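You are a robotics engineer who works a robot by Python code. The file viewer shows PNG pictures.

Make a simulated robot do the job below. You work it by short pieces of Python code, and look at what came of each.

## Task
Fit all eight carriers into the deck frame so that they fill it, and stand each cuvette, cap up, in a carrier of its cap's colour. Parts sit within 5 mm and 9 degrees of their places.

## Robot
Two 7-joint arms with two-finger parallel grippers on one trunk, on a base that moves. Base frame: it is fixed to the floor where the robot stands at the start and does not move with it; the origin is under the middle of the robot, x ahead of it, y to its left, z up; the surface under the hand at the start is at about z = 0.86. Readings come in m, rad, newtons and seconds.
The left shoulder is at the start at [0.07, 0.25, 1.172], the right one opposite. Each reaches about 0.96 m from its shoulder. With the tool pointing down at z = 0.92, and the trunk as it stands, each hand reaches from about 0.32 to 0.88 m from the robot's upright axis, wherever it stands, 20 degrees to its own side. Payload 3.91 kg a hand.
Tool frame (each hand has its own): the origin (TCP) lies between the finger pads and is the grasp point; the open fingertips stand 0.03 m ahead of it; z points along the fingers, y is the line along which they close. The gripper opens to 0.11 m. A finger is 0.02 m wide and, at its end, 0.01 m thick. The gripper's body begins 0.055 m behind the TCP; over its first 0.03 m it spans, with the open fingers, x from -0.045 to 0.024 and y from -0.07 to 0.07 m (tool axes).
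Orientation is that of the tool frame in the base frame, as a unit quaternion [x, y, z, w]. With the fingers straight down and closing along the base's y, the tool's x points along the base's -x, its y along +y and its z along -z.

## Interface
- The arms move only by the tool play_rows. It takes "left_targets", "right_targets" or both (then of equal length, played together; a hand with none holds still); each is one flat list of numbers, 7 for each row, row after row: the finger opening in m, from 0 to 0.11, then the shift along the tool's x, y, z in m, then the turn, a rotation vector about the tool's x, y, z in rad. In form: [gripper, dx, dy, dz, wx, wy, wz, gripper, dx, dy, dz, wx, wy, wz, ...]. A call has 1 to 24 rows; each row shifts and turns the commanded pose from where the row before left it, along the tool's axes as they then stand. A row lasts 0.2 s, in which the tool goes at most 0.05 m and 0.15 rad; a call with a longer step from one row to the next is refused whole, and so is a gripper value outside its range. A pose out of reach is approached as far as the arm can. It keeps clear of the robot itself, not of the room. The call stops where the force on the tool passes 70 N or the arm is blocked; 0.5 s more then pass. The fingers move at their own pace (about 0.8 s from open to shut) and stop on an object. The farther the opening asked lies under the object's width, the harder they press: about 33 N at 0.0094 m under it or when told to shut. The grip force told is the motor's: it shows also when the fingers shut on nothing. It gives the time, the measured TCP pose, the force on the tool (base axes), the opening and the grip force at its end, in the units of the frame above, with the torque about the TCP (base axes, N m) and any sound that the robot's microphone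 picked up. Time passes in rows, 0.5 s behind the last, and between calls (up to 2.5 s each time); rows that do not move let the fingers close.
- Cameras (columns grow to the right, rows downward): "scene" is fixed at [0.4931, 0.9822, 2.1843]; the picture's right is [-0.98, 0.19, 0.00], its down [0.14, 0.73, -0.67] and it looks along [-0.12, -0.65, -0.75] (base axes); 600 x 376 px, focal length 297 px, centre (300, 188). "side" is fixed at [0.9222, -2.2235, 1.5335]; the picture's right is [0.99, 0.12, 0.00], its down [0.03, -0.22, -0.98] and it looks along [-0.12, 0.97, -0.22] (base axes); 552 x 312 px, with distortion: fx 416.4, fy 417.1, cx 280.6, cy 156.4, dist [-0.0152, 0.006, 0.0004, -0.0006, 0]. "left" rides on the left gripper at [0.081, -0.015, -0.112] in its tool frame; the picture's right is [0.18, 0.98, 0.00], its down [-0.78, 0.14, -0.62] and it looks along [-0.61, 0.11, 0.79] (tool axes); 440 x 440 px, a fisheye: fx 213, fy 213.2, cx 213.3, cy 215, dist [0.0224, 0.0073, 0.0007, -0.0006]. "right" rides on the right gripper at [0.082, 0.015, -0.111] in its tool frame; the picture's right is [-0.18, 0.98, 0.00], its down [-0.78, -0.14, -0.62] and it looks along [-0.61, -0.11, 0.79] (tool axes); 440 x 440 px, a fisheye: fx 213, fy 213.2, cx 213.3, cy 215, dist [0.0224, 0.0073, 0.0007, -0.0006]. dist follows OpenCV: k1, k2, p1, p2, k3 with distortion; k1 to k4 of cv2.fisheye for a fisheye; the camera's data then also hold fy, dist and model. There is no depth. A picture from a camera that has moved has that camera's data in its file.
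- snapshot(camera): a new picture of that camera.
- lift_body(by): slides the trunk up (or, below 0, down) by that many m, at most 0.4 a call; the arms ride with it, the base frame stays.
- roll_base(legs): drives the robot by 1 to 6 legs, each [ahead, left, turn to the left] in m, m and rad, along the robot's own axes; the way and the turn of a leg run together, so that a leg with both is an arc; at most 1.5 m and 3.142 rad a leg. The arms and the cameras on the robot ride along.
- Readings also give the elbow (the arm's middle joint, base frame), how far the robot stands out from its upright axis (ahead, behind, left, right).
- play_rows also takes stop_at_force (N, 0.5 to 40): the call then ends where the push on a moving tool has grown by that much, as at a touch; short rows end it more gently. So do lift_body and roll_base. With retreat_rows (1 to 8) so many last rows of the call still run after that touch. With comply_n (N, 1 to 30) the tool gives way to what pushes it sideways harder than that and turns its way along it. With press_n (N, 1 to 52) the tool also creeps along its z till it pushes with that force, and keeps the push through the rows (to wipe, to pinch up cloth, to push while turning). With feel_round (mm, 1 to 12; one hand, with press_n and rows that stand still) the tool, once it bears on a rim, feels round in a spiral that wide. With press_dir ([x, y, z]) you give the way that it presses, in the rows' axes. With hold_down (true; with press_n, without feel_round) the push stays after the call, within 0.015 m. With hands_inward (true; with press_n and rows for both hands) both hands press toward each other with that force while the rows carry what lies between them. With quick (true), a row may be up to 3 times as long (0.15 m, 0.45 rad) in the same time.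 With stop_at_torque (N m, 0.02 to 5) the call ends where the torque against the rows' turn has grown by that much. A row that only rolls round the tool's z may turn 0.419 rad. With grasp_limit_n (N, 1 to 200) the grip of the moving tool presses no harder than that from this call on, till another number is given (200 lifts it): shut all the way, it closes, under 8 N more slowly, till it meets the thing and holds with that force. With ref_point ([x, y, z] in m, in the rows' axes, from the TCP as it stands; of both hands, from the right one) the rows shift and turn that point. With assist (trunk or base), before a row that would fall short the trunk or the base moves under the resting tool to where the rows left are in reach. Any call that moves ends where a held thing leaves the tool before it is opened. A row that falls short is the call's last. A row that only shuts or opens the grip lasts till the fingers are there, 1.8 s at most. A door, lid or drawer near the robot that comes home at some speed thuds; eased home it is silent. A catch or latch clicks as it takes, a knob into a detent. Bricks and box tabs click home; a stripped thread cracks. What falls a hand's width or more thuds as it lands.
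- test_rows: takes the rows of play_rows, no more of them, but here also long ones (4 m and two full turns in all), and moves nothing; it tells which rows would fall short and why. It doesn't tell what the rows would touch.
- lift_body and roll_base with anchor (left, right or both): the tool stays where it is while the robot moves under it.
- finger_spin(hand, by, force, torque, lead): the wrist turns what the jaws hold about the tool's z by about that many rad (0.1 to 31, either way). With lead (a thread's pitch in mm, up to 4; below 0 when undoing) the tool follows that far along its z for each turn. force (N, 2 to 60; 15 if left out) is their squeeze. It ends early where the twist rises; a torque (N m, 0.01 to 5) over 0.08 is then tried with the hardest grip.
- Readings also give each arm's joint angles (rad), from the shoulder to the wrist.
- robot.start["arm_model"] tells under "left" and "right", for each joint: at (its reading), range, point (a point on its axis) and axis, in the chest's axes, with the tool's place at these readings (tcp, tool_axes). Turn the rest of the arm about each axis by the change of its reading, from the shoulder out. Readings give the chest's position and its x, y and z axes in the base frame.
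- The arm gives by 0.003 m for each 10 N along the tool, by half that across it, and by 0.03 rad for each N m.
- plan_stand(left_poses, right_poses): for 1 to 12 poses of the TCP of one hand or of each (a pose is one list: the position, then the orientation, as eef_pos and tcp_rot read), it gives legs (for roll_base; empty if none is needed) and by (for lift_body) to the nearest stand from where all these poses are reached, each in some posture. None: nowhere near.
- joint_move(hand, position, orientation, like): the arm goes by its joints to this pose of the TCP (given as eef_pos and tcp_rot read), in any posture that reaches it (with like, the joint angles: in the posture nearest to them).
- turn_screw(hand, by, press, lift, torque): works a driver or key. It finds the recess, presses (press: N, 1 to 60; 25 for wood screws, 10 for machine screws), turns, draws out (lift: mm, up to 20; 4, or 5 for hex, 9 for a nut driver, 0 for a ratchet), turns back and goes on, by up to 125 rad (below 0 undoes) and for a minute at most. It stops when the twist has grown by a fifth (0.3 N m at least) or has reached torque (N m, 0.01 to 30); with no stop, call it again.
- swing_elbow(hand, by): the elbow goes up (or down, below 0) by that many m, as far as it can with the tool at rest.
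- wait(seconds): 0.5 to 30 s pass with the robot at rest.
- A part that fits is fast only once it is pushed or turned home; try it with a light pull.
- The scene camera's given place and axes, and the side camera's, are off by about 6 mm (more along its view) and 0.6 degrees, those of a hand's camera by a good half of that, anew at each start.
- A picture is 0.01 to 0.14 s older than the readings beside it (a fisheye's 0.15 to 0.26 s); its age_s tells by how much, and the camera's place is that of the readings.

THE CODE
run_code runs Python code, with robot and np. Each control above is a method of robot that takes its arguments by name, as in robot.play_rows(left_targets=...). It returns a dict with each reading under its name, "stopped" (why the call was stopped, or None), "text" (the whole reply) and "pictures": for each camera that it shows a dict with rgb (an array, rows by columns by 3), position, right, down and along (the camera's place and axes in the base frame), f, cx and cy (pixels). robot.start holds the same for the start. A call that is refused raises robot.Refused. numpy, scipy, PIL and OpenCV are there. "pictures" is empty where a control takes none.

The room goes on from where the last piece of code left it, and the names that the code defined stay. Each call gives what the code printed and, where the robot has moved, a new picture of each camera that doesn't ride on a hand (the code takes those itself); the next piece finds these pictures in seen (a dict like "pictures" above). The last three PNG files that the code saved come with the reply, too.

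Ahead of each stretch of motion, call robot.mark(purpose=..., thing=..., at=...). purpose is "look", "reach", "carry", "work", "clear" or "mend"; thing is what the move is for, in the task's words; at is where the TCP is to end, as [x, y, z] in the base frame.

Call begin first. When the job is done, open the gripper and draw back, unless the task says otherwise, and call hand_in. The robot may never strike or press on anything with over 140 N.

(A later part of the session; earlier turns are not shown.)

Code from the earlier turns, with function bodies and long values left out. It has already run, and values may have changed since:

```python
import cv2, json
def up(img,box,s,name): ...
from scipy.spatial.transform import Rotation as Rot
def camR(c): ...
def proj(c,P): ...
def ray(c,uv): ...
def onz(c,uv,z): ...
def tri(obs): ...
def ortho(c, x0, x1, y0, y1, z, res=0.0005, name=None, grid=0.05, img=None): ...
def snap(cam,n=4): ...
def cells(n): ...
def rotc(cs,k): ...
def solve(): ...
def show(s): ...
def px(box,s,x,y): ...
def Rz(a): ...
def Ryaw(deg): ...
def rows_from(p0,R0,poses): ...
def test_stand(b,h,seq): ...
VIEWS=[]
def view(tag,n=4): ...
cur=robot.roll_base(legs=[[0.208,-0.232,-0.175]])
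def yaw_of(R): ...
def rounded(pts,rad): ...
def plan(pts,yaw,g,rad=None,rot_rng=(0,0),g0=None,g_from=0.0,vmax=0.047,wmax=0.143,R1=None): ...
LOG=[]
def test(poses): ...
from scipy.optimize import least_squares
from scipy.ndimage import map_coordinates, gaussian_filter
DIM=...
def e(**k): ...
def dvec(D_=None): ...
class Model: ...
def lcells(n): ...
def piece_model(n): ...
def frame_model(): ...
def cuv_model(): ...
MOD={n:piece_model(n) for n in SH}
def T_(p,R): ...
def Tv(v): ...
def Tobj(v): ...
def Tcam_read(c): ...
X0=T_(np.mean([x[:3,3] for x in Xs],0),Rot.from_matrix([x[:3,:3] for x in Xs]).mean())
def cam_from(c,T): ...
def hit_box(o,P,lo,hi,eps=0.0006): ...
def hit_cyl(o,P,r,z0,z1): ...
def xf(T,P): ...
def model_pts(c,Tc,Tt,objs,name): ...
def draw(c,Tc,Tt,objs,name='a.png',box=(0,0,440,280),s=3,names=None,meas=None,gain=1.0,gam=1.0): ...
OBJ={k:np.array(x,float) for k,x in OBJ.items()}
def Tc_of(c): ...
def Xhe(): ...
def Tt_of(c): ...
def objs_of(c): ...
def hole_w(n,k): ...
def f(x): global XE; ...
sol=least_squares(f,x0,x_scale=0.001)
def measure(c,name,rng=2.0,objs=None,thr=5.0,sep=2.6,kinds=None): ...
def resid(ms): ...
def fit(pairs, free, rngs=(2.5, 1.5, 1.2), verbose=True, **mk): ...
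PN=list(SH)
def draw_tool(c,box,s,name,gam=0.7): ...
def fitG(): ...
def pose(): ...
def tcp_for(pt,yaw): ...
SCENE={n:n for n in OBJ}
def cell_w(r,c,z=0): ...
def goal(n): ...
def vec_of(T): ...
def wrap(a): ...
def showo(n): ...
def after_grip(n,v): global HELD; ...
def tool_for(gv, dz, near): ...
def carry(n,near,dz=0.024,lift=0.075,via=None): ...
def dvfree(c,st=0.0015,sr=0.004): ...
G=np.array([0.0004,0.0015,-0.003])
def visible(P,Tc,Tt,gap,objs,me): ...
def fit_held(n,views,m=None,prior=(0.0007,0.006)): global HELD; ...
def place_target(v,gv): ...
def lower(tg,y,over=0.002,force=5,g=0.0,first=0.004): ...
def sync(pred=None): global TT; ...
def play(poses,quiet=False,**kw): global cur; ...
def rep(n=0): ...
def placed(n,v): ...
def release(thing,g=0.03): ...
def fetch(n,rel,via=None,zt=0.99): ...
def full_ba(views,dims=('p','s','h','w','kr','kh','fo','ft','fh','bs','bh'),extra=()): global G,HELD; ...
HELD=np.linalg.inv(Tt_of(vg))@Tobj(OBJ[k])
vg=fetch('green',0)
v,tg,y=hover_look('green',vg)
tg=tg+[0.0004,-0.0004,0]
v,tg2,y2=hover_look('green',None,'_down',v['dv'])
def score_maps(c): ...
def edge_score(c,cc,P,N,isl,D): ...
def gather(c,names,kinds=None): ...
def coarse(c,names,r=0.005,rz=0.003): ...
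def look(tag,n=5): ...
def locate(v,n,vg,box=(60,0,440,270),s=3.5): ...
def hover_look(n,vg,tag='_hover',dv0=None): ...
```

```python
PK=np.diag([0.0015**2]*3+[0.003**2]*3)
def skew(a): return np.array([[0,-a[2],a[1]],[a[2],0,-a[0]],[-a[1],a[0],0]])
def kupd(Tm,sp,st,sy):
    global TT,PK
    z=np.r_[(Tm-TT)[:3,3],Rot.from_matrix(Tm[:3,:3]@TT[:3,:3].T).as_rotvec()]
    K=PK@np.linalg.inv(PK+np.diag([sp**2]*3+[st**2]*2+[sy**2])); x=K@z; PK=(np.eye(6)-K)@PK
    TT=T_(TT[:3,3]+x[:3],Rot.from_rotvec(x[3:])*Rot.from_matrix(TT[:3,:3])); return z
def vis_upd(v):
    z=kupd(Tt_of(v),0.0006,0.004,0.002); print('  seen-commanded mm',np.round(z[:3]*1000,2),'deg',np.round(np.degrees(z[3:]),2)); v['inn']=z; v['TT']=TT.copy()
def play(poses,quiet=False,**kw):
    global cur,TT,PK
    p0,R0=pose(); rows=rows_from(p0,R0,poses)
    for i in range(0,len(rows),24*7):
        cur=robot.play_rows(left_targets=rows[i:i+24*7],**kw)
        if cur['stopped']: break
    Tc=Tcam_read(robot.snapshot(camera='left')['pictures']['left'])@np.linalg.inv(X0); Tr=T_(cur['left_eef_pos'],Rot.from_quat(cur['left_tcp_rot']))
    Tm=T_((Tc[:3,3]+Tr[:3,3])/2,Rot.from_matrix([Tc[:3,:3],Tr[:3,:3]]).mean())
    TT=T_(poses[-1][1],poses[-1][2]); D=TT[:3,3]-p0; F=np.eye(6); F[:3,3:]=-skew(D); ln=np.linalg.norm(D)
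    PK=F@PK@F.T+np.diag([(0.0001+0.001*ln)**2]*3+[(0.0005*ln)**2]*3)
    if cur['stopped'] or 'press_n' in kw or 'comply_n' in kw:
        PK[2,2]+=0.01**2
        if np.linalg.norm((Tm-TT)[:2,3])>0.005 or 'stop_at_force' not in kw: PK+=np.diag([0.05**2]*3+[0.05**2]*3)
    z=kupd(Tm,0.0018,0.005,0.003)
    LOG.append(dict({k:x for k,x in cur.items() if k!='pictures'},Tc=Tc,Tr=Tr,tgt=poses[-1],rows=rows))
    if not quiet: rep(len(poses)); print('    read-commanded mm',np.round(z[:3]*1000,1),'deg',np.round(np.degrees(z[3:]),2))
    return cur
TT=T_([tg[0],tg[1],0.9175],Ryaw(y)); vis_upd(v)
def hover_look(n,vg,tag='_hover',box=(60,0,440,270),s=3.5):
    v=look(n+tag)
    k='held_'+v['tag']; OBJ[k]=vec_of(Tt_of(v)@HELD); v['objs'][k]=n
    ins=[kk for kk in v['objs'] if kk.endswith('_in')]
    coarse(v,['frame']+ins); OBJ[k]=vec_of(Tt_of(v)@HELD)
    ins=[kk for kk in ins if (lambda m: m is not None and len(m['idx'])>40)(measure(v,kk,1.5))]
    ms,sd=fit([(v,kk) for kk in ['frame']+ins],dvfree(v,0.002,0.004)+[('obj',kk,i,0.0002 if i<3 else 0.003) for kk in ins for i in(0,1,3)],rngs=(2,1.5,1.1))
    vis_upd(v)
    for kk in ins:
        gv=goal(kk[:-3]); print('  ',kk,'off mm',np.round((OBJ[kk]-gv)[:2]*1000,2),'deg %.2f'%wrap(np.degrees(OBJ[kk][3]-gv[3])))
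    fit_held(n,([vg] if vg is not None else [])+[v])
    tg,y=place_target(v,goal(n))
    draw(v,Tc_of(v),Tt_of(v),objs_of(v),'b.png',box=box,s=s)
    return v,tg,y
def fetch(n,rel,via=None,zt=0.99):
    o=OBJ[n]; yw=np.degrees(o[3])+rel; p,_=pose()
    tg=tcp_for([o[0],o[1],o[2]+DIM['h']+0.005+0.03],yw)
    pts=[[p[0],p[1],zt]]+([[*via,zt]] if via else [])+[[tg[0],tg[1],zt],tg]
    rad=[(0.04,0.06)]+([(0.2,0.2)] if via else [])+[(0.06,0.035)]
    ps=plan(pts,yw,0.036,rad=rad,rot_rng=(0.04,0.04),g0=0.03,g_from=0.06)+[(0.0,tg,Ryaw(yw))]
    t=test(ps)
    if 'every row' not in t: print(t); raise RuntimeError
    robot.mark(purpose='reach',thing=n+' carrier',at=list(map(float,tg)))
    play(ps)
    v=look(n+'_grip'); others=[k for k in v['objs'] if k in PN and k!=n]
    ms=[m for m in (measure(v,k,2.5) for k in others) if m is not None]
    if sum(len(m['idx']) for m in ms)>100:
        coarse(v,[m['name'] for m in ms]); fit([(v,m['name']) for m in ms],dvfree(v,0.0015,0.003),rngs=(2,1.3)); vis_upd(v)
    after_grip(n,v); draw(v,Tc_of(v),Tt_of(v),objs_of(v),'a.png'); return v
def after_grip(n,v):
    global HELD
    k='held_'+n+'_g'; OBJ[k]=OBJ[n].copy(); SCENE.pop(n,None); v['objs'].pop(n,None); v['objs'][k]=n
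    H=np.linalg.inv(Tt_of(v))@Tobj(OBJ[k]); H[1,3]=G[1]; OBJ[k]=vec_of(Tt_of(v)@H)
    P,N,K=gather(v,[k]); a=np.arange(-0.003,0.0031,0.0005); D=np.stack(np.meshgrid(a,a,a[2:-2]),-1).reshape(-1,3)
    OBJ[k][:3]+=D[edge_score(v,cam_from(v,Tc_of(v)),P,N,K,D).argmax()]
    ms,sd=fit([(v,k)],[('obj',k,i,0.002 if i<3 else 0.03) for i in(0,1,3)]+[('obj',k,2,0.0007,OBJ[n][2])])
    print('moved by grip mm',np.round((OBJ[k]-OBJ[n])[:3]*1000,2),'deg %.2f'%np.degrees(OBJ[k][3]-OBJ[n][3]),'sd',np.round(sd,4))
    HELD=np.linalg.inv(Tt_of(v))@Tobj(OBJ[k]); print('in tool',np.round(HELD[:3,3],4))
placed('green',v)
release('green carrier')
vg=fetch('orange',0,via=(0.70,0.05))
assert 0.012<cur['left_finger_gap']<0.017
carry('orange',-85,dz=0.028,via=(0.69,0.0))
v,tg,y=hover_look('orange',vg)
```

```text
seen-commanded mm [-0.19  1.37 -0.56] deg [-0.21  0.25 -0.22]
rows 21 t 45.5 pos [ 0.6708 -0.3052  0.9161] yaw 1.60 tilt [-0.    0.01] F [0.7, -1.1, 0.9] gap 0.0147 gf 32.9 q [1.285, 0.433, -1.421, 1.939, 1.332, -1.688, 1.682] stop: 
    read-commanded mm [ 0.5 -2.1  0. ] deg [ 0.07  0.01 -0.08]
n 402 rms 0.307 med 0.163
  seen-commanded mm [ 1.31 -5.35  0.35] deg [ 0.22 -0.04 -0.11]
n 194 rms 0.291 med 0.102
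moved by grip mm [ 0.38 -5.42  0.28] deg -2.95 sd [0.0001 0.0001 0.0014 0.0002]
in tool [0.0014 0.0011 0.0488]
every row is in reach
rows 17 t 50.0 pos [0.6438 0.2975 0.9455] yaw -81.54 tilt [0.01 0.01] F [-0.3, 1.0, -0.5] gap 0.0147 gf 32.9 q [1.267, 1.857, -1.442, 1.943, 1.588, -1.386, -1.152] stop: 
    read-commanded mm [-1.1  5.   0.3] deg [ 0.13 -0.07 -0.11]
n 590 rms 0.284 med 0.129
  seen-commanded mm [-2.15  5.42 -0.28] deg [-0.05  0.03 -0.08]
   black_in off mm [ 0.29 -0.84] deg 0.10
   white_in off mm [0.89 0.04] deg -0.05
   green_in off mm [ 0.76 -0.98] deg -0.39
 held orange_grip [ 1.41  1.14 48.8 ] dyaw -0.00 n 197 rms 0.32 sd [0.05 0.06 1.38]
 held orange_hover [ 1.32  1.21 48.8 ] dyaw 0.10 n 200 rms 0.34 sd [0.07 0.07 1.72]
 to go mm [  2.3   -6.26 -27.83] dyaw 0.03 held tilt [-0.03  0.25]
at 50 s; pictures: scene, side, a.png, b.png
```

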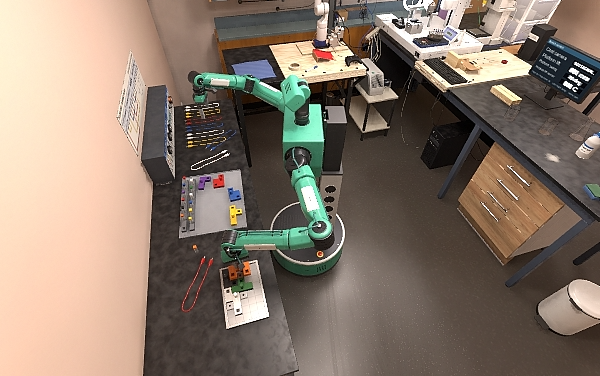

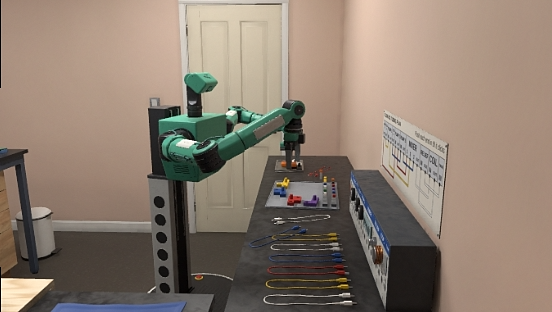

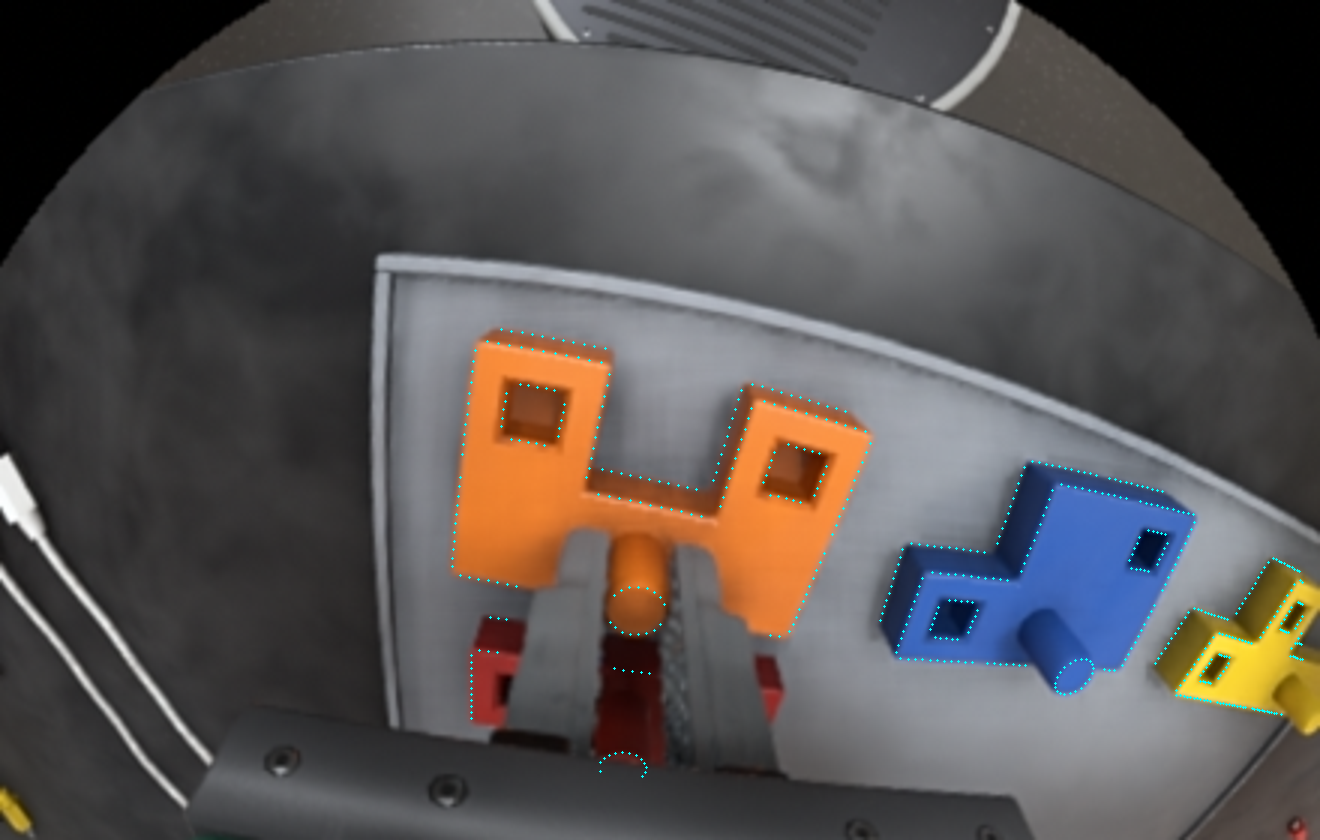

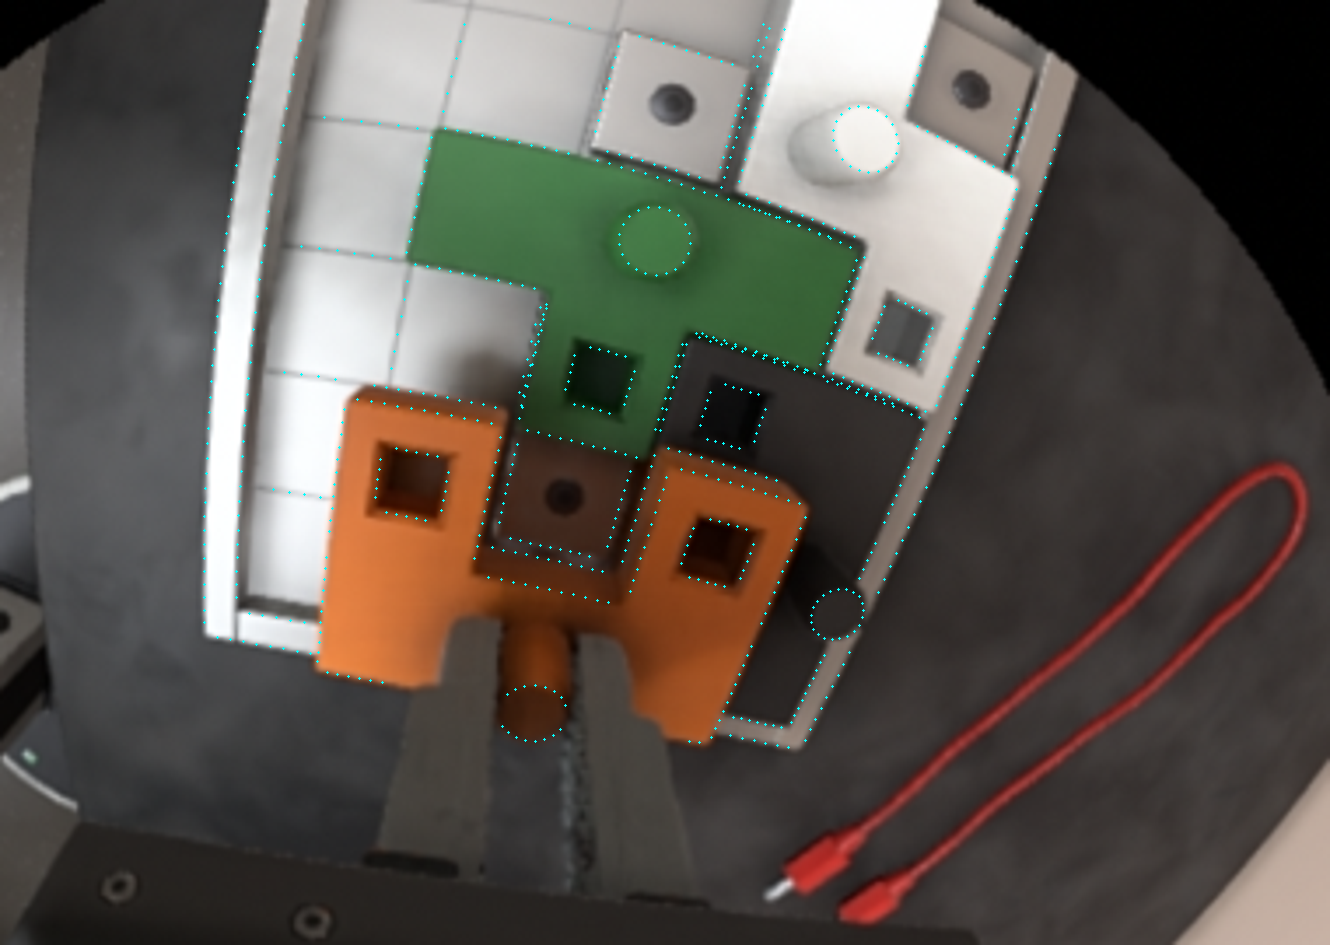

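```python
def approach(tg,y,h,g=0.0):
    p,R=pose(); q=np.r_[tg[:2],tg[2]+h]; y0=yaw_of(R)
    play([(g,p+(q-p)*[0.65,0.65,0.45],Ryaw(y0+(y-y0)*0.65)),(g,q,Ryaw(y))])
off=np.array([0.0002,-0.0006,0])
robot.mark(purpose='carry',thing='orange carrier',at=list(map(float,tg+off)))
approach(tg+off,y,0.0195)
v,tg,y=hover_look('orange',None,'_near')
if np.linalg.norm((tg+off-pose()[0])[:2])<0.002:
    dz=lower(tg+off,y,first=0.001)
    v,tg2,y2=hover_look('orange',None,'_down')
print([l['robot x, y, heading'] for l in LOG])
```

```text
rows 2 t 50.8 pos [0.6451 0.294  0.9369] yaw -81.51 tilt [0.01 0.01] F [-0.8, -0.4, -0.7] gap 0.0147 gf 33.1 q [1.257, 1.84, -1.452, 1.95, 1.576, -1.367, -1.127] stop: 
    read-commanded mm [ 1.1  0.2 -0.2] deg [ 0.13 -0.09 -0.17]
n 627 rms 0.314 med 0.170
  seen-commanded mm [-0.61  0.75  1.97] deg [-0.1  -0.06 -0.17]
   black_in off mm [ 0.24 -0.74] deg 0.03
   white_in off mm [0.84 0.1 ] deg -0.06
   green_in off mm [ 0.62 -0.96] deg -0.29
 held orange_near [ 1.34  1.21 48.8 ] dyaw 0.13 n 198 rms 0.36 sd [0.07 0.06 1.71]
 to go mm [ -0.59   1.93 -21.52] dyaw -0.04 held tilt [-0.08  0.16]
rows 6 t 52.2 pos [0.6446 0.2956 0.9292] yaw -81.57 tilt [ 0.01 -0.  ] F [0.6, 0.9, 1.8] gap 0.0147 gf 33.1 q [1.244, 1.841, -1.463, 1.948, 1.573, -1.342, -1.129] stop: stopped in row 5 (left hand): the force on the tool changed by as much
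    read-commanded mm [ 1.7 -0.5 15.6] deg [-0.03 -0.1  -0.08]
  above goal mm 13.07
n 590 rms 0.305 med 0.168
  seen-commanded mm [-1.47 -1.26 -0.29] deg [-0.15 -0.07 -0.02]
   black_in off mm [ 0.28 -0.73] deg 0.03
   white_in off mm [0.77 0.13] deg -0.02
   green_in off mm [ 0.57 -0.96] deg -0.23
 held orange_down [ 1.29  1.2  48.8 ] dyaw -0.11 n 202 rms 0.31 sd [0.06 0.06 1.59]
 to go mm [  0.77   2.43 -11.59] dyaw -0.02 held tilt [-0.14  0.15]
[[0.1855, -0.2545, -0.181], [0.1855, -0.2545, -0.181], [0.1855, -0.2545, -0.181], [0.1855, -0.2545, -0.181], [0.1855, -0.2545, -0.181], [0.1855, -0.2545, -0.181], [0.1855, -0.2545, -0.181], [0.1855, -0.2545, -0.181], [0.1855, -0.2545, -0.181], [0.1855, -0.2545, -0.181], [0.1855, -0.2545, -0.181], [0.1855, -0.2545, -0.181], [0.1855, -0.2545, -0.181], [0.1855, -0.2546, -0.181], [0.1855, -0.2545, -0.181], [0.1855, -0.2545, -0.181], [0.1855, -0.2545, -0.181]]
at 52 s; pictures: scene, side, b.png
```

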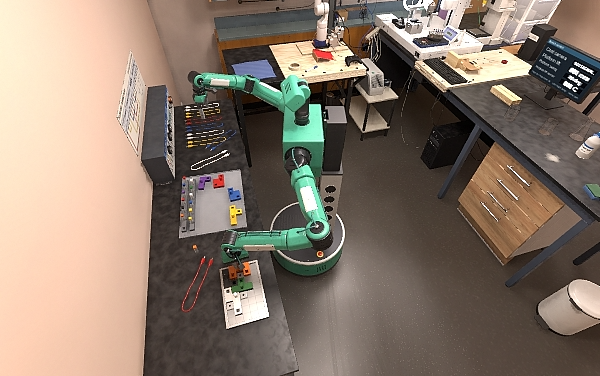

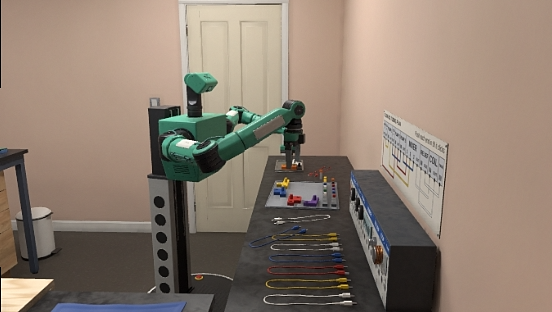

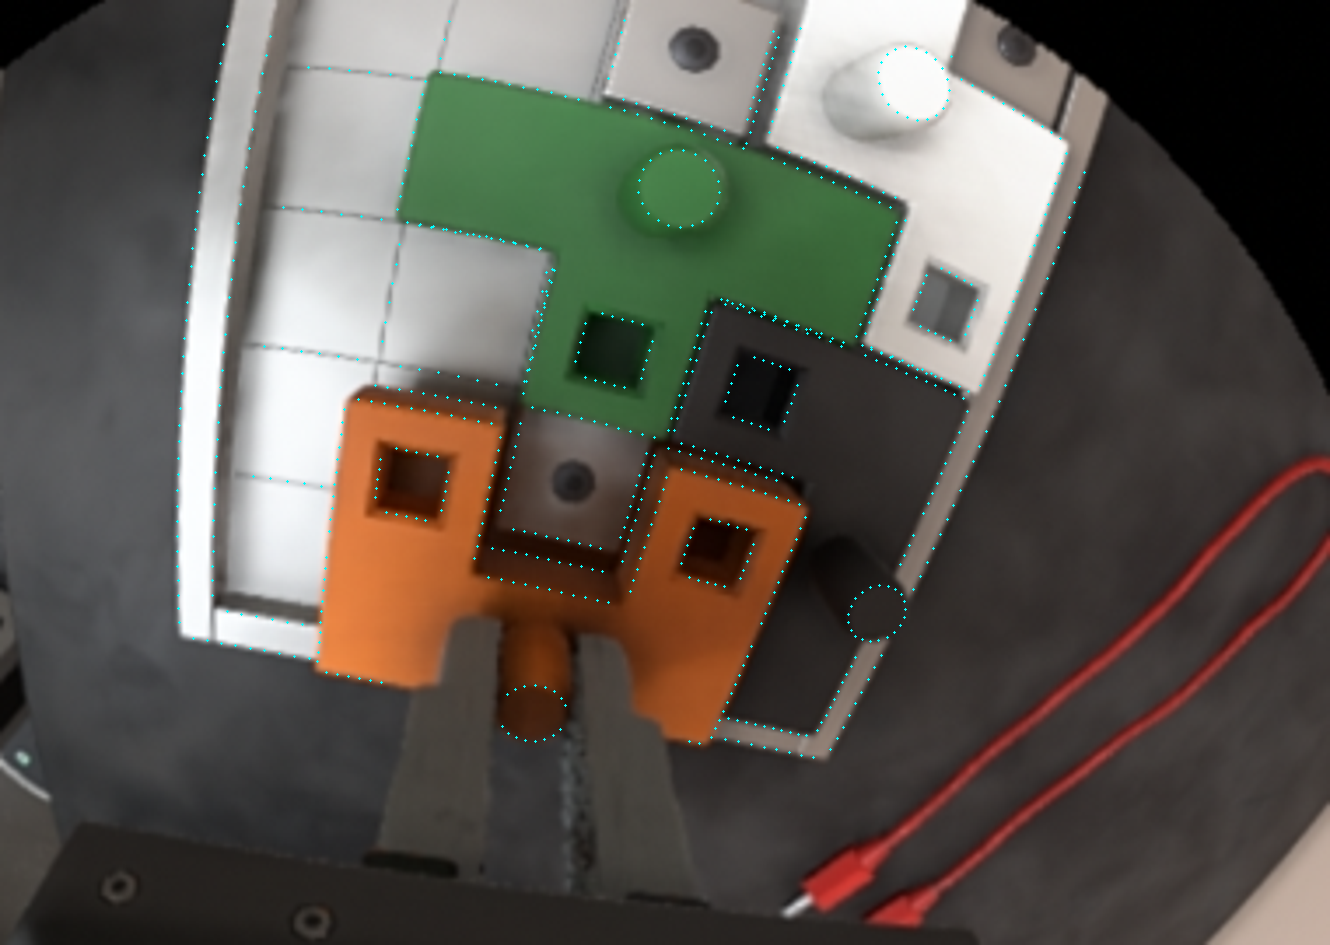

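```python
def meanT(Ts): return T_(np.mean([T[:3,3] for T in Ts],0),Rot.from_matrix([T[:3,:3] for T in Ts]).mean())
def rows_T(rows):
    T=np.eye(4)
    for r in np.reshape(rows,(-1,7)): T=T@Tv(r[1:])
    return T
prev=Tcam_read(VIEWS[2])@np.linalg.inv(X0)
for l in LOG:
    pred=T_(l['tgt'][1],l['tgt'][2])
    l['rel']=rows_T(l['rows']) if 'rows' in l else np.linalg.inv(prev)@pred
    prev=l['TT'] if 'TT' in l else meanT([l['Tc'],l['Tr']]+([] if l['stopped'] else [pred,pred]))
def chain(x,pr=False):
    C=Tt_of(VIEWS[2])@Tv(x); out=[]
    for l in LOG:
        if 'rel' not in l: l['rel']=rows_T(l['rows'])
        C=C@l['rel']; vs=[c for c in VIEWS if np.allclose(c['tp'],l['left_eef_pos'])]
        if not vs: continue
        T=Tt_of(vs[0])
        if l['stopped']: C[2,3]=T[2,3]
        e_=np.r_[(T-C)[:3,3]*1000,np.degrees(Rot.from_matrix(T[:3,:3]@C[:3,:3].T).as_rotvec())]; out.append(e_*[1,1,1,5,5,5])
        if pr: print(vs[0]['tag'].ljust(13),'t',l['time'],np.round(C[:3,3],3),'%4.0f'%yaw_of(Rot.from_matrix(C[:3,:3])),np.round(e_[:3],1),np.round(e_[3:],2),' read',np.round(((np.array(l['left_eef_pos'])+(Tcam_read(vs[0])@np.linalg.inv(X0))[:3,3])/2-C[:3,3])*1000,1),l['trunk travel left (down, up)'][0])
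    return np.ravel(out) if not pr else C
sol=least_squares(chain,np.zeros(6),x_scale=0.001); C=chain(sol.x,True); print(np.round(sol.x,4)); print(np.round(C,4),np.round(TT,4))
```

```text
Traceback (most recent call last):
  File "code26", line 9, in <module>
    pred=T_(l['tgt'][1],l['tgt'][2])
            ~^^^^^^^
KeyError: 'tgt'
at 52 s; pictures: none, as the robot has not moved
```

```python
LOG[:]=[l for l in LOG if 'tgt' in l]
prev=Tcam_read(VIEWS[2])@np.linalg.inv(X0)
for l in LOG:
    pred=T_(l['tgt'][1],l['tgt'][2])
    l['rel']=rows_T(l['rows']) if 'rows' in l else np.linalg.inv(prev)@pred
    prev=l['TT'] if 'TT' in l else meanT([l['Tc'],l['Tr']]+([] if l['stopped'] else [pred,pred]))
def chain(x,pr=False):
    C=Tt_of(VIEWS[2])@Tv(x); out=[]
    for l in LOG:
        if 'rel' not in l: l['rel']=rows_T(l['rows'])
        C=C@l['rel']; vs=[c for c in VIEWS if np.allclose(c['tp'],l['left_eef_pos'])]
        if not vs: continue
        T=Tt_of(vs[0])
        if l['stopped']: C[2,3]=T[2,3]
        e_=np.r_[(T-C)[:3,3]*1000,np.degrees(Rot.from_matrix(T[:3,:3]@C[:3,:3].T).as_rotvec())]; out.append(e_*[1,1,1,5,5,5])
        if pr: print(vs[0]['tag'].ljust(13),'t',l['time'],np.round(C[:3,3],3),'%4.0f'%yaw_of(Rot.from_matrix(C[:3,:3])),np.round(e_[:3],1),np.round(e_[3:],2),' read',np.round(((np.array(l['left_eef_pos'])+(Tcam_read(vs[0])@np.linalg.inv(X0))[:3,3])/2-C[:3,3])*1000,1),l['trunk travel left (down, up)'][0])
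    return np.ravel(out) if not pr else C
sol=least_squares(chain,np.zeros(6),x_scale=0.001); C=chain(sol.x,True); print(np.round(sol.x,4)); print(np.round(C,4),np.round(TT,4))
```

```text
black_grip    t 8.2 [ 0.8   -0.07   0.916]  -88 [ 0.7 -0.4  0.1] [ 0.29  0.04 -0.07]  read [ 1.1  0.2 -0.1] -0.607
black_hover   t 14.6 [0.707 0.338 0.938]   96 [ 1.5 -0.1 -0.1] [ 0.07 -0.17 -0.17]  read [1.3 0.3 0.6] -0.607
black_down    t 16.4 [0.705 0.337 0.918]   96 [ 1.8 -0.2  0. ] [ 0.16 -0.06 -0.14]  read [1.7 0.2 0.5] -0.607
white_grip    t 21.2 [ 0.72  -0.175  0.916]    2 [ 0.8 -1.9 -2.3] [ 0.04  0.05 -0.14]  read [-0.9 -0.8 -1.6] -0.607
white_hover   t 25.6 [0.664 0.428 0.939]    5 [-1.1 -1.  -2.3] [-0.17  0.28  0.03]  read [-0.8 -0.3 -1.8] -0.607
white_down    t 27.4 [0.666 0.429 0.915]    5 [-0.6 -1.4  0. ] [ 0.05 -0.15  0.09]  read [0.3 0.3 0.8] -0.607
green_grip    t 33.1 [ 0.805 -0.185  0.914]   -1 [ 0.7 -1.8  1.2] [-0.02  0.23  0.17]  read [-0.3  1.4  2.1] -0.607
green_hover   t 37.5 [0.635 0.393 0.942]  -85 [-0.7  2.   0.5] [0.16 0.03 0.18]  read [ 1.1 -0.1  2.3] -0.607
green_down    t 39.5 [0.636 0.392 0.917]  -85 [0.  1.7 0. ] [-0.12  0.15 -0.08]  read [1.  2.4 1.4] -0.608
orange_grip   t 45.5 [ 0.671 -0.306  0.916]    2 [ 1.  -4.3  0.5] [ 0.22 -0.03 -0.15]  read [ 0.2 -0.5  0.3] -0.608
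orange_hover  t 50.0 [0.643 0.299 0.945]  -81 [-1.3  3.9  0.3] [-0.04  0.02 -0.13]  read [-0.   2.5  0.8] -0.608
orange_near   t 50.8 [0.645 0.292 0.937]  -81 [-1.   2.6  2.3] [-0.09 -0.08 -0.22]  read [0.6 2.  0.1] -0.608
orange_down   t 52.2 [0.645 0.293 0.929]  -81 [-2.   0.9  0. ] [-0.13 -0.1  -0.1 ]  read [1.1 1.7 0.8] -0.609
[-0.0002 -0.0009  0.0002  0.0009 -0.0005  0.0007]
[[-1.479e-01  9.890e-01 -4.000e-04  6.451e-01]
 [ 9.890e-01  1.479e-01 -3.000e-04  2.935e-01]
 [-3.000e-04 -4.000e-04 -1.000e+00  9.289e-01]
 [ 0.000e+00  0.000e+00  0.000e+00  1.000e+00]] [[-1.466e-01  9.892e-01  2.000e-04  6.441e-01]
 [ 9.892e-01  1.466e-01 -2.000e-04  2.953e-01]
 [-2.000e-04  1.000e-04 -1.000e+00  9.290e-01]
 [ 0.000e+00  0.000e+00  0.000e+00  1.000e+00]]
at 52 s; pictures: none, as the robot has not moved
```

```python
AM=robot.start['arm_model']['left']
def fk(q):
    T=np.eye(4)
    for a,p_,ax,qq in zip(AM['at'],AM['point'],AM['axis'],q):
        R=Rot.from_rotvec(np.array(ax)/np.linalg.norm(ax)*(qq-a)); T=T@T_(np.array(p_)-R.apply(p_),R)
    E=np.eye(4); E[:3,:3]=Rot.from_matrix(np.array(AM['tool_axes']).T).as_matrix(); E[:3,3]=AM['tcp']; return T@E
CH=T_(np.mean([l['chest position'] for l in LOG],0),Rot.from_matrix(np.mean([np.array(l['chest axes']).T for l in LOG],0)))
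for c in VIEWS[2:]:
    F=CH@fk(c['q']); T=Tt_of(c); print(c['tag'].ljust(13),'fk',np.round(F[:3,3],4),'seen-fk',np.round((T-F)[:3,3]*1000,1),np.round(np.degrees(Rot.from_matrix(T[:3,:3]@F[:3,:3].T).as_rotvec()),2),'read-fk',np.round((c['tp']-F[:3,3])*1000,1),c['age_s'])
vprev=v
v,tg2,y2=hover_look('orange',None,'_rim')
print(np.abs(v['imgf']-vprev['imgf']).mean(),v['position'],vprev['position'],v['age_s'])
```

```text
black_pre     fk [ 0.8005 -0.0704  0.9918] seen-fk [ 5.  -0.8 -4.8] [0.21 0.29 0.  ] read-fk [ 4.1 -0.9 -4.6] 0.247
black_grip    fk [ 0.7963 -0.0686  0.9207] seen-fk [ 4.7 -2.  -4.8] [0.06 0.22 0.11] read-fk [ 5.3 -1.3 -4.5] 0.246
black_hover   fk [0.7039 0.3385 0.942 ] seen-fk [ 4.8 -0.5 -3.7] [ 0.12  0.09 -0.08] read-fk [ 4.8 -0.2 -2.8] 0.226
black_down    fk [0.7025 0.3382 0.9215] seen-fk [ 4.3 -1.1 -3.8] [ 0.12  0.18 -0.17] read-fk [ 4.6 -0.1 -3.3] 0.235
white_grip    fk [ 0.7149 -0.1722  0.9182] seen-fk [ 5.5 -4.4 -4.7] [ 0.06  0.19 -0.07] read-fk [ 2.7 -3.2 -4.2] 0.239
white_hover   fk [0.6602 0.4276 0.9411] seen-fk [ 2.9 -0.3 -4.4] [0.07 0.35 0.01] read-fk [ 3.4  0.7 -4.1] 0.236
white_down    fk [0.6623 0.4292 0.9188] seen-fk [ 3.3 -1.6 -3.6] [0.09 0.21 0.05] read-fk [ 3.5  0.4 -3. ] 0.246
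green_grip    fk [ 0.8    -0.1819  0.9192] seen-fk [ 5.9 -4.7 -4.3] [-0.04  0.43  0.03] read-fk [ 6.  -1.4 -3.9] 0.232
green_hover   fk [0.6329 0.3942 0.946 ] seen-fk [ 1.6  1.2 -3.1] [-0.1   0.29  0.03] read-fk [ 3.1 -0.7 -1.5] 0.23
green_down    fk [0.6332 0.394  0.9201] seen-fk [ 2.3 -0.8 -3.2] [-0.05  0.28  0.06] read-fk [ 3.5  0.3 -1.5] 0.219
orange_grip   fk [ 0.6674 -0.3042  0.9203] seen-fk [ 4.7 -6.3 -3.8] [ 0.28  0.35 -0.12] read-fk [ 4.8 -1.9 -3.8] 0.226
orange_hover  fk [0.6389 0.3024 0.9467] seen-fk [ 2.8  0.5 -1.6] [-0.13  0.23 -0.03] read-fk [ 3.1 -1.6 -1.6] 0.224
orange_near   fk [0.6424 0.2945 0.9383] seen-fk [2.  0.2 0.6] [-0.2   0.17 -0.12] read-fk [ 3.7 -0.5 -0.9] 0.223
orange_down   fk [0.6411 0.2956 0.9308] seen-fk [ 2.  -1.2 -1.9] [-0.14  0.23 -0.1 ] read-fk [ 4.8 -0.4 -1.2] 0.229
n 586 rms 0.301 med 0.167
  seen-commanded mm [-1.03 -0.9  -0.04] deg [-0.13 -0.08 -0.01]
   black_in off mm [ 0.28 -0.72] deg 0.03
   white_in off mm [0.75 0.15] deg -0.00
   green_in off mm [ 0.56 -0.96] deg -0.19
 held orange_rim [ 1.3   1.19 48.8 ] dyaw -0.03 n 203 rms 0.31 sd [0.06 0.06 1.59]
 to go mm [  0.76   2.42 -11.57] dyaw -0.00 held tilt [-0.13  0.14]
1.4766937 [0.6198 0.3731 1.042 ] [0.6198 0.3731 1.042 ] 0.229
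at 52 s; pictures: b.png
```

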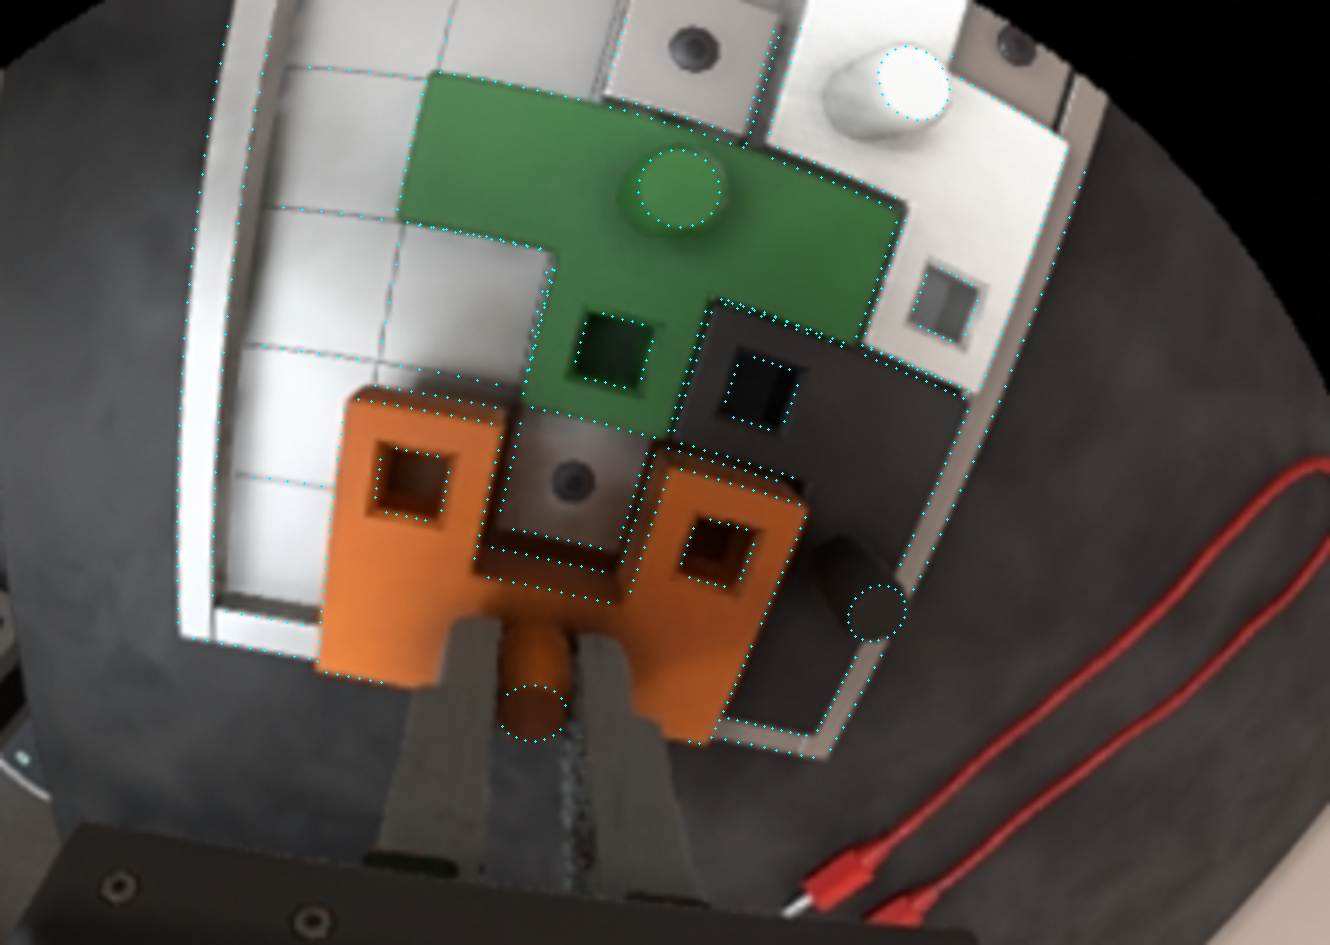

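```python
def look(tag,n=4,settle=0.5):
    global cur
    if settle: cur=robot.wait(seconds=settle)
    c=view(tag,n); c['dv']=np.zeros(6); c['Tcam']=Tcam_read(c); c['Tr']=TT@X0; c['objs']=dict(SCENE); c['log']=len(LOG)-1; c['C']=CMD().copy(); return c
C0=Tt_of(VIEWS[2])@Tv(sol.x); CSTATE=[len(LOG),C.copy()]
def CMD():
    while CSTATE[0]<len(LOG):
        l=LOG[CSTATE[0]]; CSTATE[1]=CSTATE[1]@rows_T(l['rows']); CSTATE[0]+=1
        if l['stopped']: CSTATE[1][2,3]=(l['Tc'][2,3]+l['Tr'][2,3])/2-0.0007
    return CSTATE[1]
v,tg,y=hover_look('orange',None,'_rim2')
robot.mark(purpose='carry',thing='orange carrier',at=list(map(float,tg+off)))
dz=lower(tg+off,y,first=-0.0005)
v,tg2,y2=hover_look('orange',None,'_down2')
```

```text
n 581 rms 0.299 med 0.162
  seen-commanded mm [-0.83 -0.65 -0.  ] deg [-0.14 -0.11 -0.01]
   black_in off mm [ 0.29 -0.72] deg 0.04
   white_in off mm [0.72 0.13] deg 0.03
   green_in off mm [ 0.53 -0.96] deg -0.19
 held orange_rim2 [ 1.28  1.19 48.8 ] dyaw 0.01 n 203 rms 0.32 sd [0.06 0.06 1.6 ]
 to go mm [  0.76   2.41 -11.59] dyaw -0.01 held tilt [-0.14  0.11]
rows 4 t 53.9 pos [0.6448 0.2967 0.9155] yaw -81.58 tilt [0.01 0.  ] F [-0.8, 1.7, 3.2] gap 0.0147 gf 32.8 q [1.229, 1.833, -1.48, 1.937, 1.564, -1.312, -1.131] stop: 
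    read-commanded mm [1.5 0.  3.6] deg [ 0.12 -0.09  0.03]
  above goal mm -1.86
n 611 rms 0.347 med 0.182
  seen-commanded mm [-0.8  -0.62  2.31] deg [-0.12 -0.1   0.1 ]
   black_in off mm [ 0.32 -0.69] deg 0.05
   white_in off mm [0.74 0.1 ] deg 0.06
   green_in off mm [ 0.64 -0.99] deg -0.16
 held orange_down2 [ 1.28  1.18 48.8 ] dyaw -0.05 n 181 rms 0.32 sd [0.06 0.06 1.63]
 to go mm [-0.1   0.68 -0.45] dyaw -0.06 held tilt [-0.1   0.13]
at 54 s; pictures: scene, side, b.png
```

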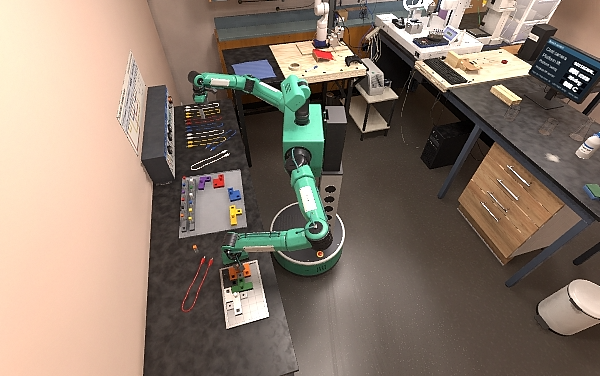

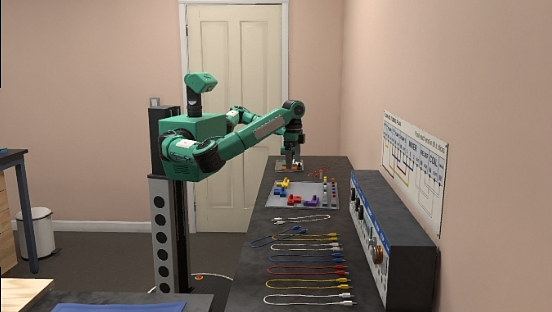

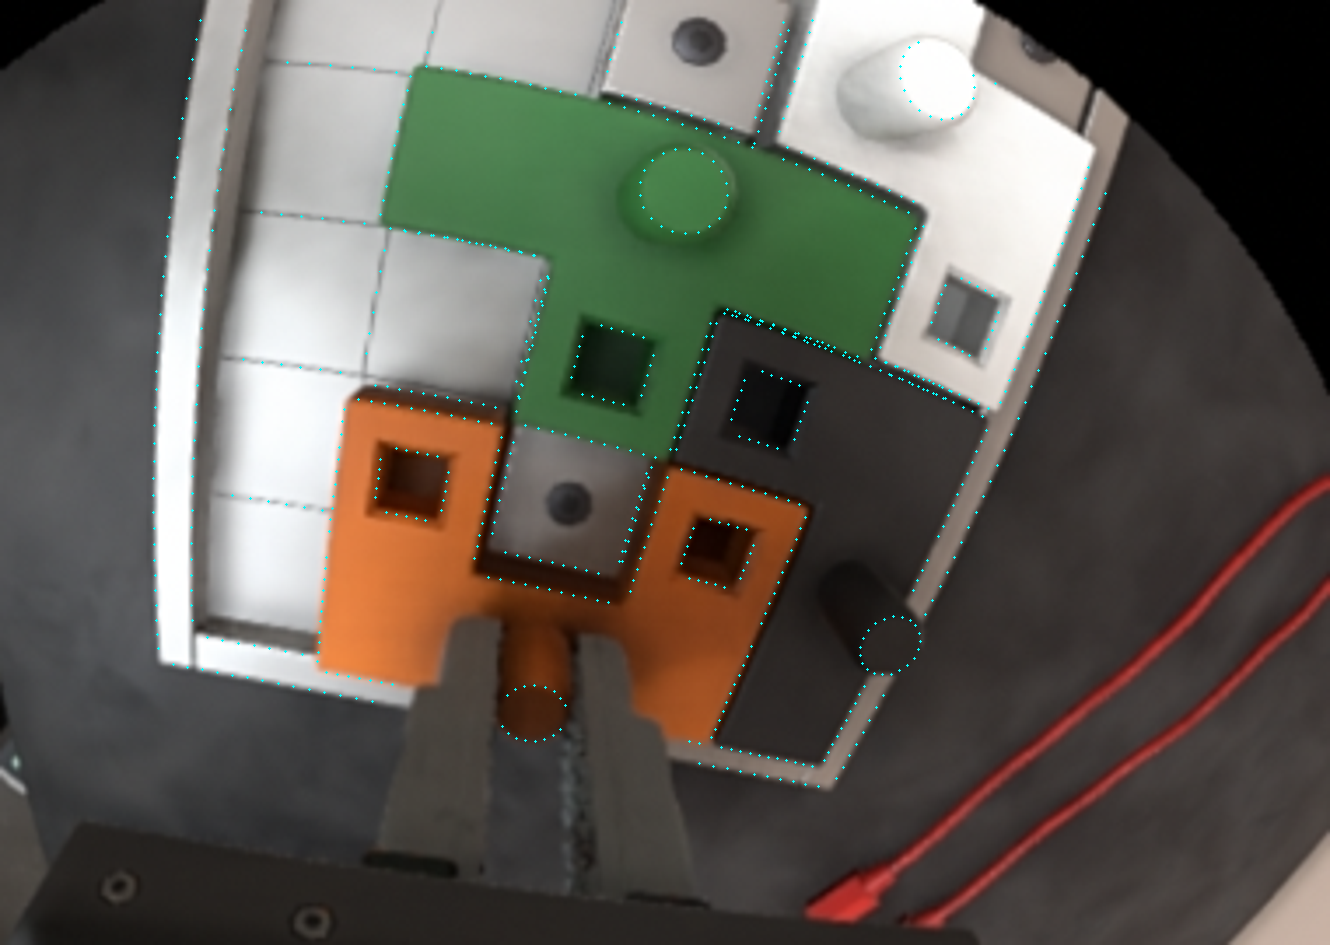

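```python
BD=[([0.80,-0.07],-88,[0.7,-0.4,0.1]),([0.705,0.337],96,[1.8,-0.2,0]),([0.72,-0.175],2,[0.8,-1.9,0]),([0.666,0.429],5,[-0.6,-1.4,0]),([0.805,-0.185],-1,[0.7,-1.8,0]),([0.636,0.392],-85,[0,1.7,0]),([0.671,-0.306],2,[1.0,-4.3,0]),([0.645,0.293],-81,[-2,0.9,0])]
def kern(a,b):
    d=np.sum((np.array(a[0][:2])-b[0][:2])**2); cy=np.cos(np.radians(a[1]-b[1]))
    return 1+4*np.exp(-d/2/0.25**2)+0.6*cy+0.8*cy*np.exp(-d/2/0.3**2)+0.3*np.exp(-d/2/0.08**2)
def bias(p,y):
    K=np.array([[kern(a,b) for b in BD] for a in BD])+0.3*np.eye(len(BD)); k=np.array([kern((p,y),b) for b in BD])
    r=k@np.linalg.solve(K,np.array([b[2] for b in BD]))/1000; r[2]=0; return r
def play(poses,quiet=False,**kw):
    global cur,TT
    p0,R0=pose(); rows=rows_from(p0,R0,poses)
    for i in range(0,len(rows),24*7):
        cur=robot.play_rows(left_targets=rows[i:i+24*7],**kw)
        if cur['stopped']: break
    Tc=Tcam_read(robot.snapshot(camera='left')['pictures']['left'])@np.linalg.inv(X0); Tr=T_(cur['left_eef_pos'],Rot.from_quat(cur['left_tcp_rot'])); Tm=meanT([Tc,Tr])
    TT=T_(poses[-1][1],poses[-1][2]); z=(Tm-TT)[:3,3]
    if cur['stopped']:
        TT[2,3]=Tm[2,3]-0.0007
        if np.linalg.norm(z[:2])>0.006: TT=Tm; print('POSE RESET')
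    LOG.append(dict({k:x for k,x in cur.items() if k!='pictures'},Tc=Tc,Tr=Tr,tgt=poses[-1],rows=rows))
    if not quiet: rep(len(poses)); print('    read-commanded mm',np.round(z*1000,1))
    return cur
def look(tag,n=4,settle=0.5):
    global cur
    if settle: cur=robot.wait(seconds=settle)
    c=view(tag,n); c['dv']=np.zeros(6); c['C']=TT.copy(); T=TT.copy(); p,R=pose(); T[:3,3]+=bias(p,yaw_of(R)); c['Tp']=T; c['Tr']=T@X0; c['objs']=dict(SCENE); c['F']=cur['left_ft_force']; return c
def vis_upd(v):
    T=Tt_of(v); z=(T-v['C'])[:3,3]; w=Rot.from_matrix(T[:3,:3]@v['C'][:3,:3].T).as_rotvec(); p,R=pose()
    print('  seen-commanded mm',np.round(z*1000,2),'deg',np.round(np.degrees(w),2),'seen-predicted',np.round((T-v['Tp'])[:2,3]*1000,2),'F',v['F'])
    if np.linalg.norm((T-v['Tp'])[:2,3])<0.004: BD.append((p[:2],yaw_of(R),z*1000))
    if 'hover' in v['tag'] or 'pre' in v['tag']: TT[2,3]+=z[2]
def fetch(n,rel,via=None,zt=0.99):
    o=OBJ[n]; yw=np.degrees(o[3])+rel; p,_=pose()
    tg=tcp_for([o[0],o[1],o[2]+DIM['h']+0.005+0.03],yw); tg=tg-bias(tg,yw)
    pts=[[p[0],p[1],zt]]+([[*via,zt]] if via else [])+[[tg[0],tg[1],zt],tg]
    rad=[(0.04,0.06)]+([(0.2,0.2)] if via else [])+[(0.06,0.035)]
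    ps=plan(pts,yw,0.036,rad=rad,rot_rng=(0.04,0.04),g0=0.03,g_from=0.06)+[(0.0,tg,Ryaw(yw))]
    t=test(ps)
    if 'every row' not in t: print(t); raise RuntimeError
    robot.mark(purpose='reach',thing=n+' carrier',at=list(map(float,tg)))
    play(ps)
    v=look(n+'_grip',settle=0); others=[k for k in v['objs'] if k in PN and k!=n]
    ms=[m for m in (measure(v,k,2.5) for k in others) if m is not None]
    if sum(len(m['idx']) for m in ms)>100:
        coarse(v,[m['name'] for m in ms]); fit([(v,m['name']) for m in ms],dvfree(v,0.0015,0.003),rngs=(2,1.3)); vis_upd(v)
    after_grip(n,v); draw(v,Tc_of(v),Tt_of(v),objs_of(v),'a.png'); return v
def carry(n,near,dz=0.026,lift=0.075,via=None):
    tg,y=tool_for(goal(n),dz,near); tg=tg-bias(tg,y); p,_=pose(); zt=p[2]+lift
    pts=[[p[0],p[1],zt]]+([[*via,zt]] if via else [])+[[tg[0],tg[1],zt],tg]
    rad=[(0.035,0.05)]+([(0.2,0.2)] if via else [])+[(0.05,0.03)]
    ps=plan(pts,y,0.0,rad=rad,rot_rng=(0.055,0.035))
    t=test(ps)
    if 'every row' not in t: print(t); raise RuntimeError
    robot.mark(purpose='carry',thing=n+' carrier',at=list(map(float,tg-[0,0,dz])))
    play(ps)
placed('orange',v)
TT=CMD().copy(); print(np.round((Tt_of(v)-TT)[:3,3]*1000,1))
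release('orange carrier')
vg=fetch('yellow',-90)
assert 0.012<cur['left_finger_gap']<0.017
carry('yellow',95,via=(0.66,0.17))
v,tg,y=hover_look('yellow',vg)
```

```text
[-2.1  0.8  2.5]
rows 12 t 58.6 pos [ 0.6609 -0.0127  0.9161] yaw -88.29 tilt [0. 0.] F [0.2, 0.3, -0.7] gap 0.0148 gf 33.5 q [1.183, 1.251, -1.349, 2.271, 1.381, -1.534, -0.347] stop: 
    read-commanded mm [-0.3  0.5 -0.4]
n 114 rms 0.297 med 0.123
moved by grip mm [0.16 0.04 1.71] deg 0.27 sd [0.0001 0.0001 0.0016 0.0002]
in tool [0.0005 0.0011 0.0471]
rows 26 t 64.6 pos [0.578  0.3244 0.9416] yaw 95.36 tilt [0. 0.] F [-0.3, -0.8, -0.3] gap 0.0148 gf 32.9 q [1.257, 2.026, -1.503, 2.021, 1.6, -1.316, 1.838] stop: 
    read-commanded mm [0.5 2.2 0.4]
n 617 rms 0.376 med 0.198
  seen-commanded mm [1.19 1.01 0.3 ] deg [-0.    0.21 -0.27] seen-predicted [0.13 1.17] F [0.3, -0.5, -0.4]
   black_in off mm [ 0.14 -0.75] deg 0.30
   white_in off mm [0.79 0.09] deg 0.00
   green_in off mm [ 0.63 -0.82] deg -0.23
   orange_in off mm [ 0.17 -0.7 ] deg 0.03
 held yellow_grip [ 0.46  1.09 47.08] dyaw -0.00 n 115 rms 0.31 sd [0.06 0.07 1.54]
 held yellow_hover [ 0.49  1.06 47.08] dyaw 0.05 n 113 rms 0.31 sd [0.07 0.07 1.58]
 to go mm [  0.04  -1.16 -26.31] dyaw 0.25 held tilt [-0.    0.21]
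at 65 s; pictures: scene, side, a.png, b.png
```

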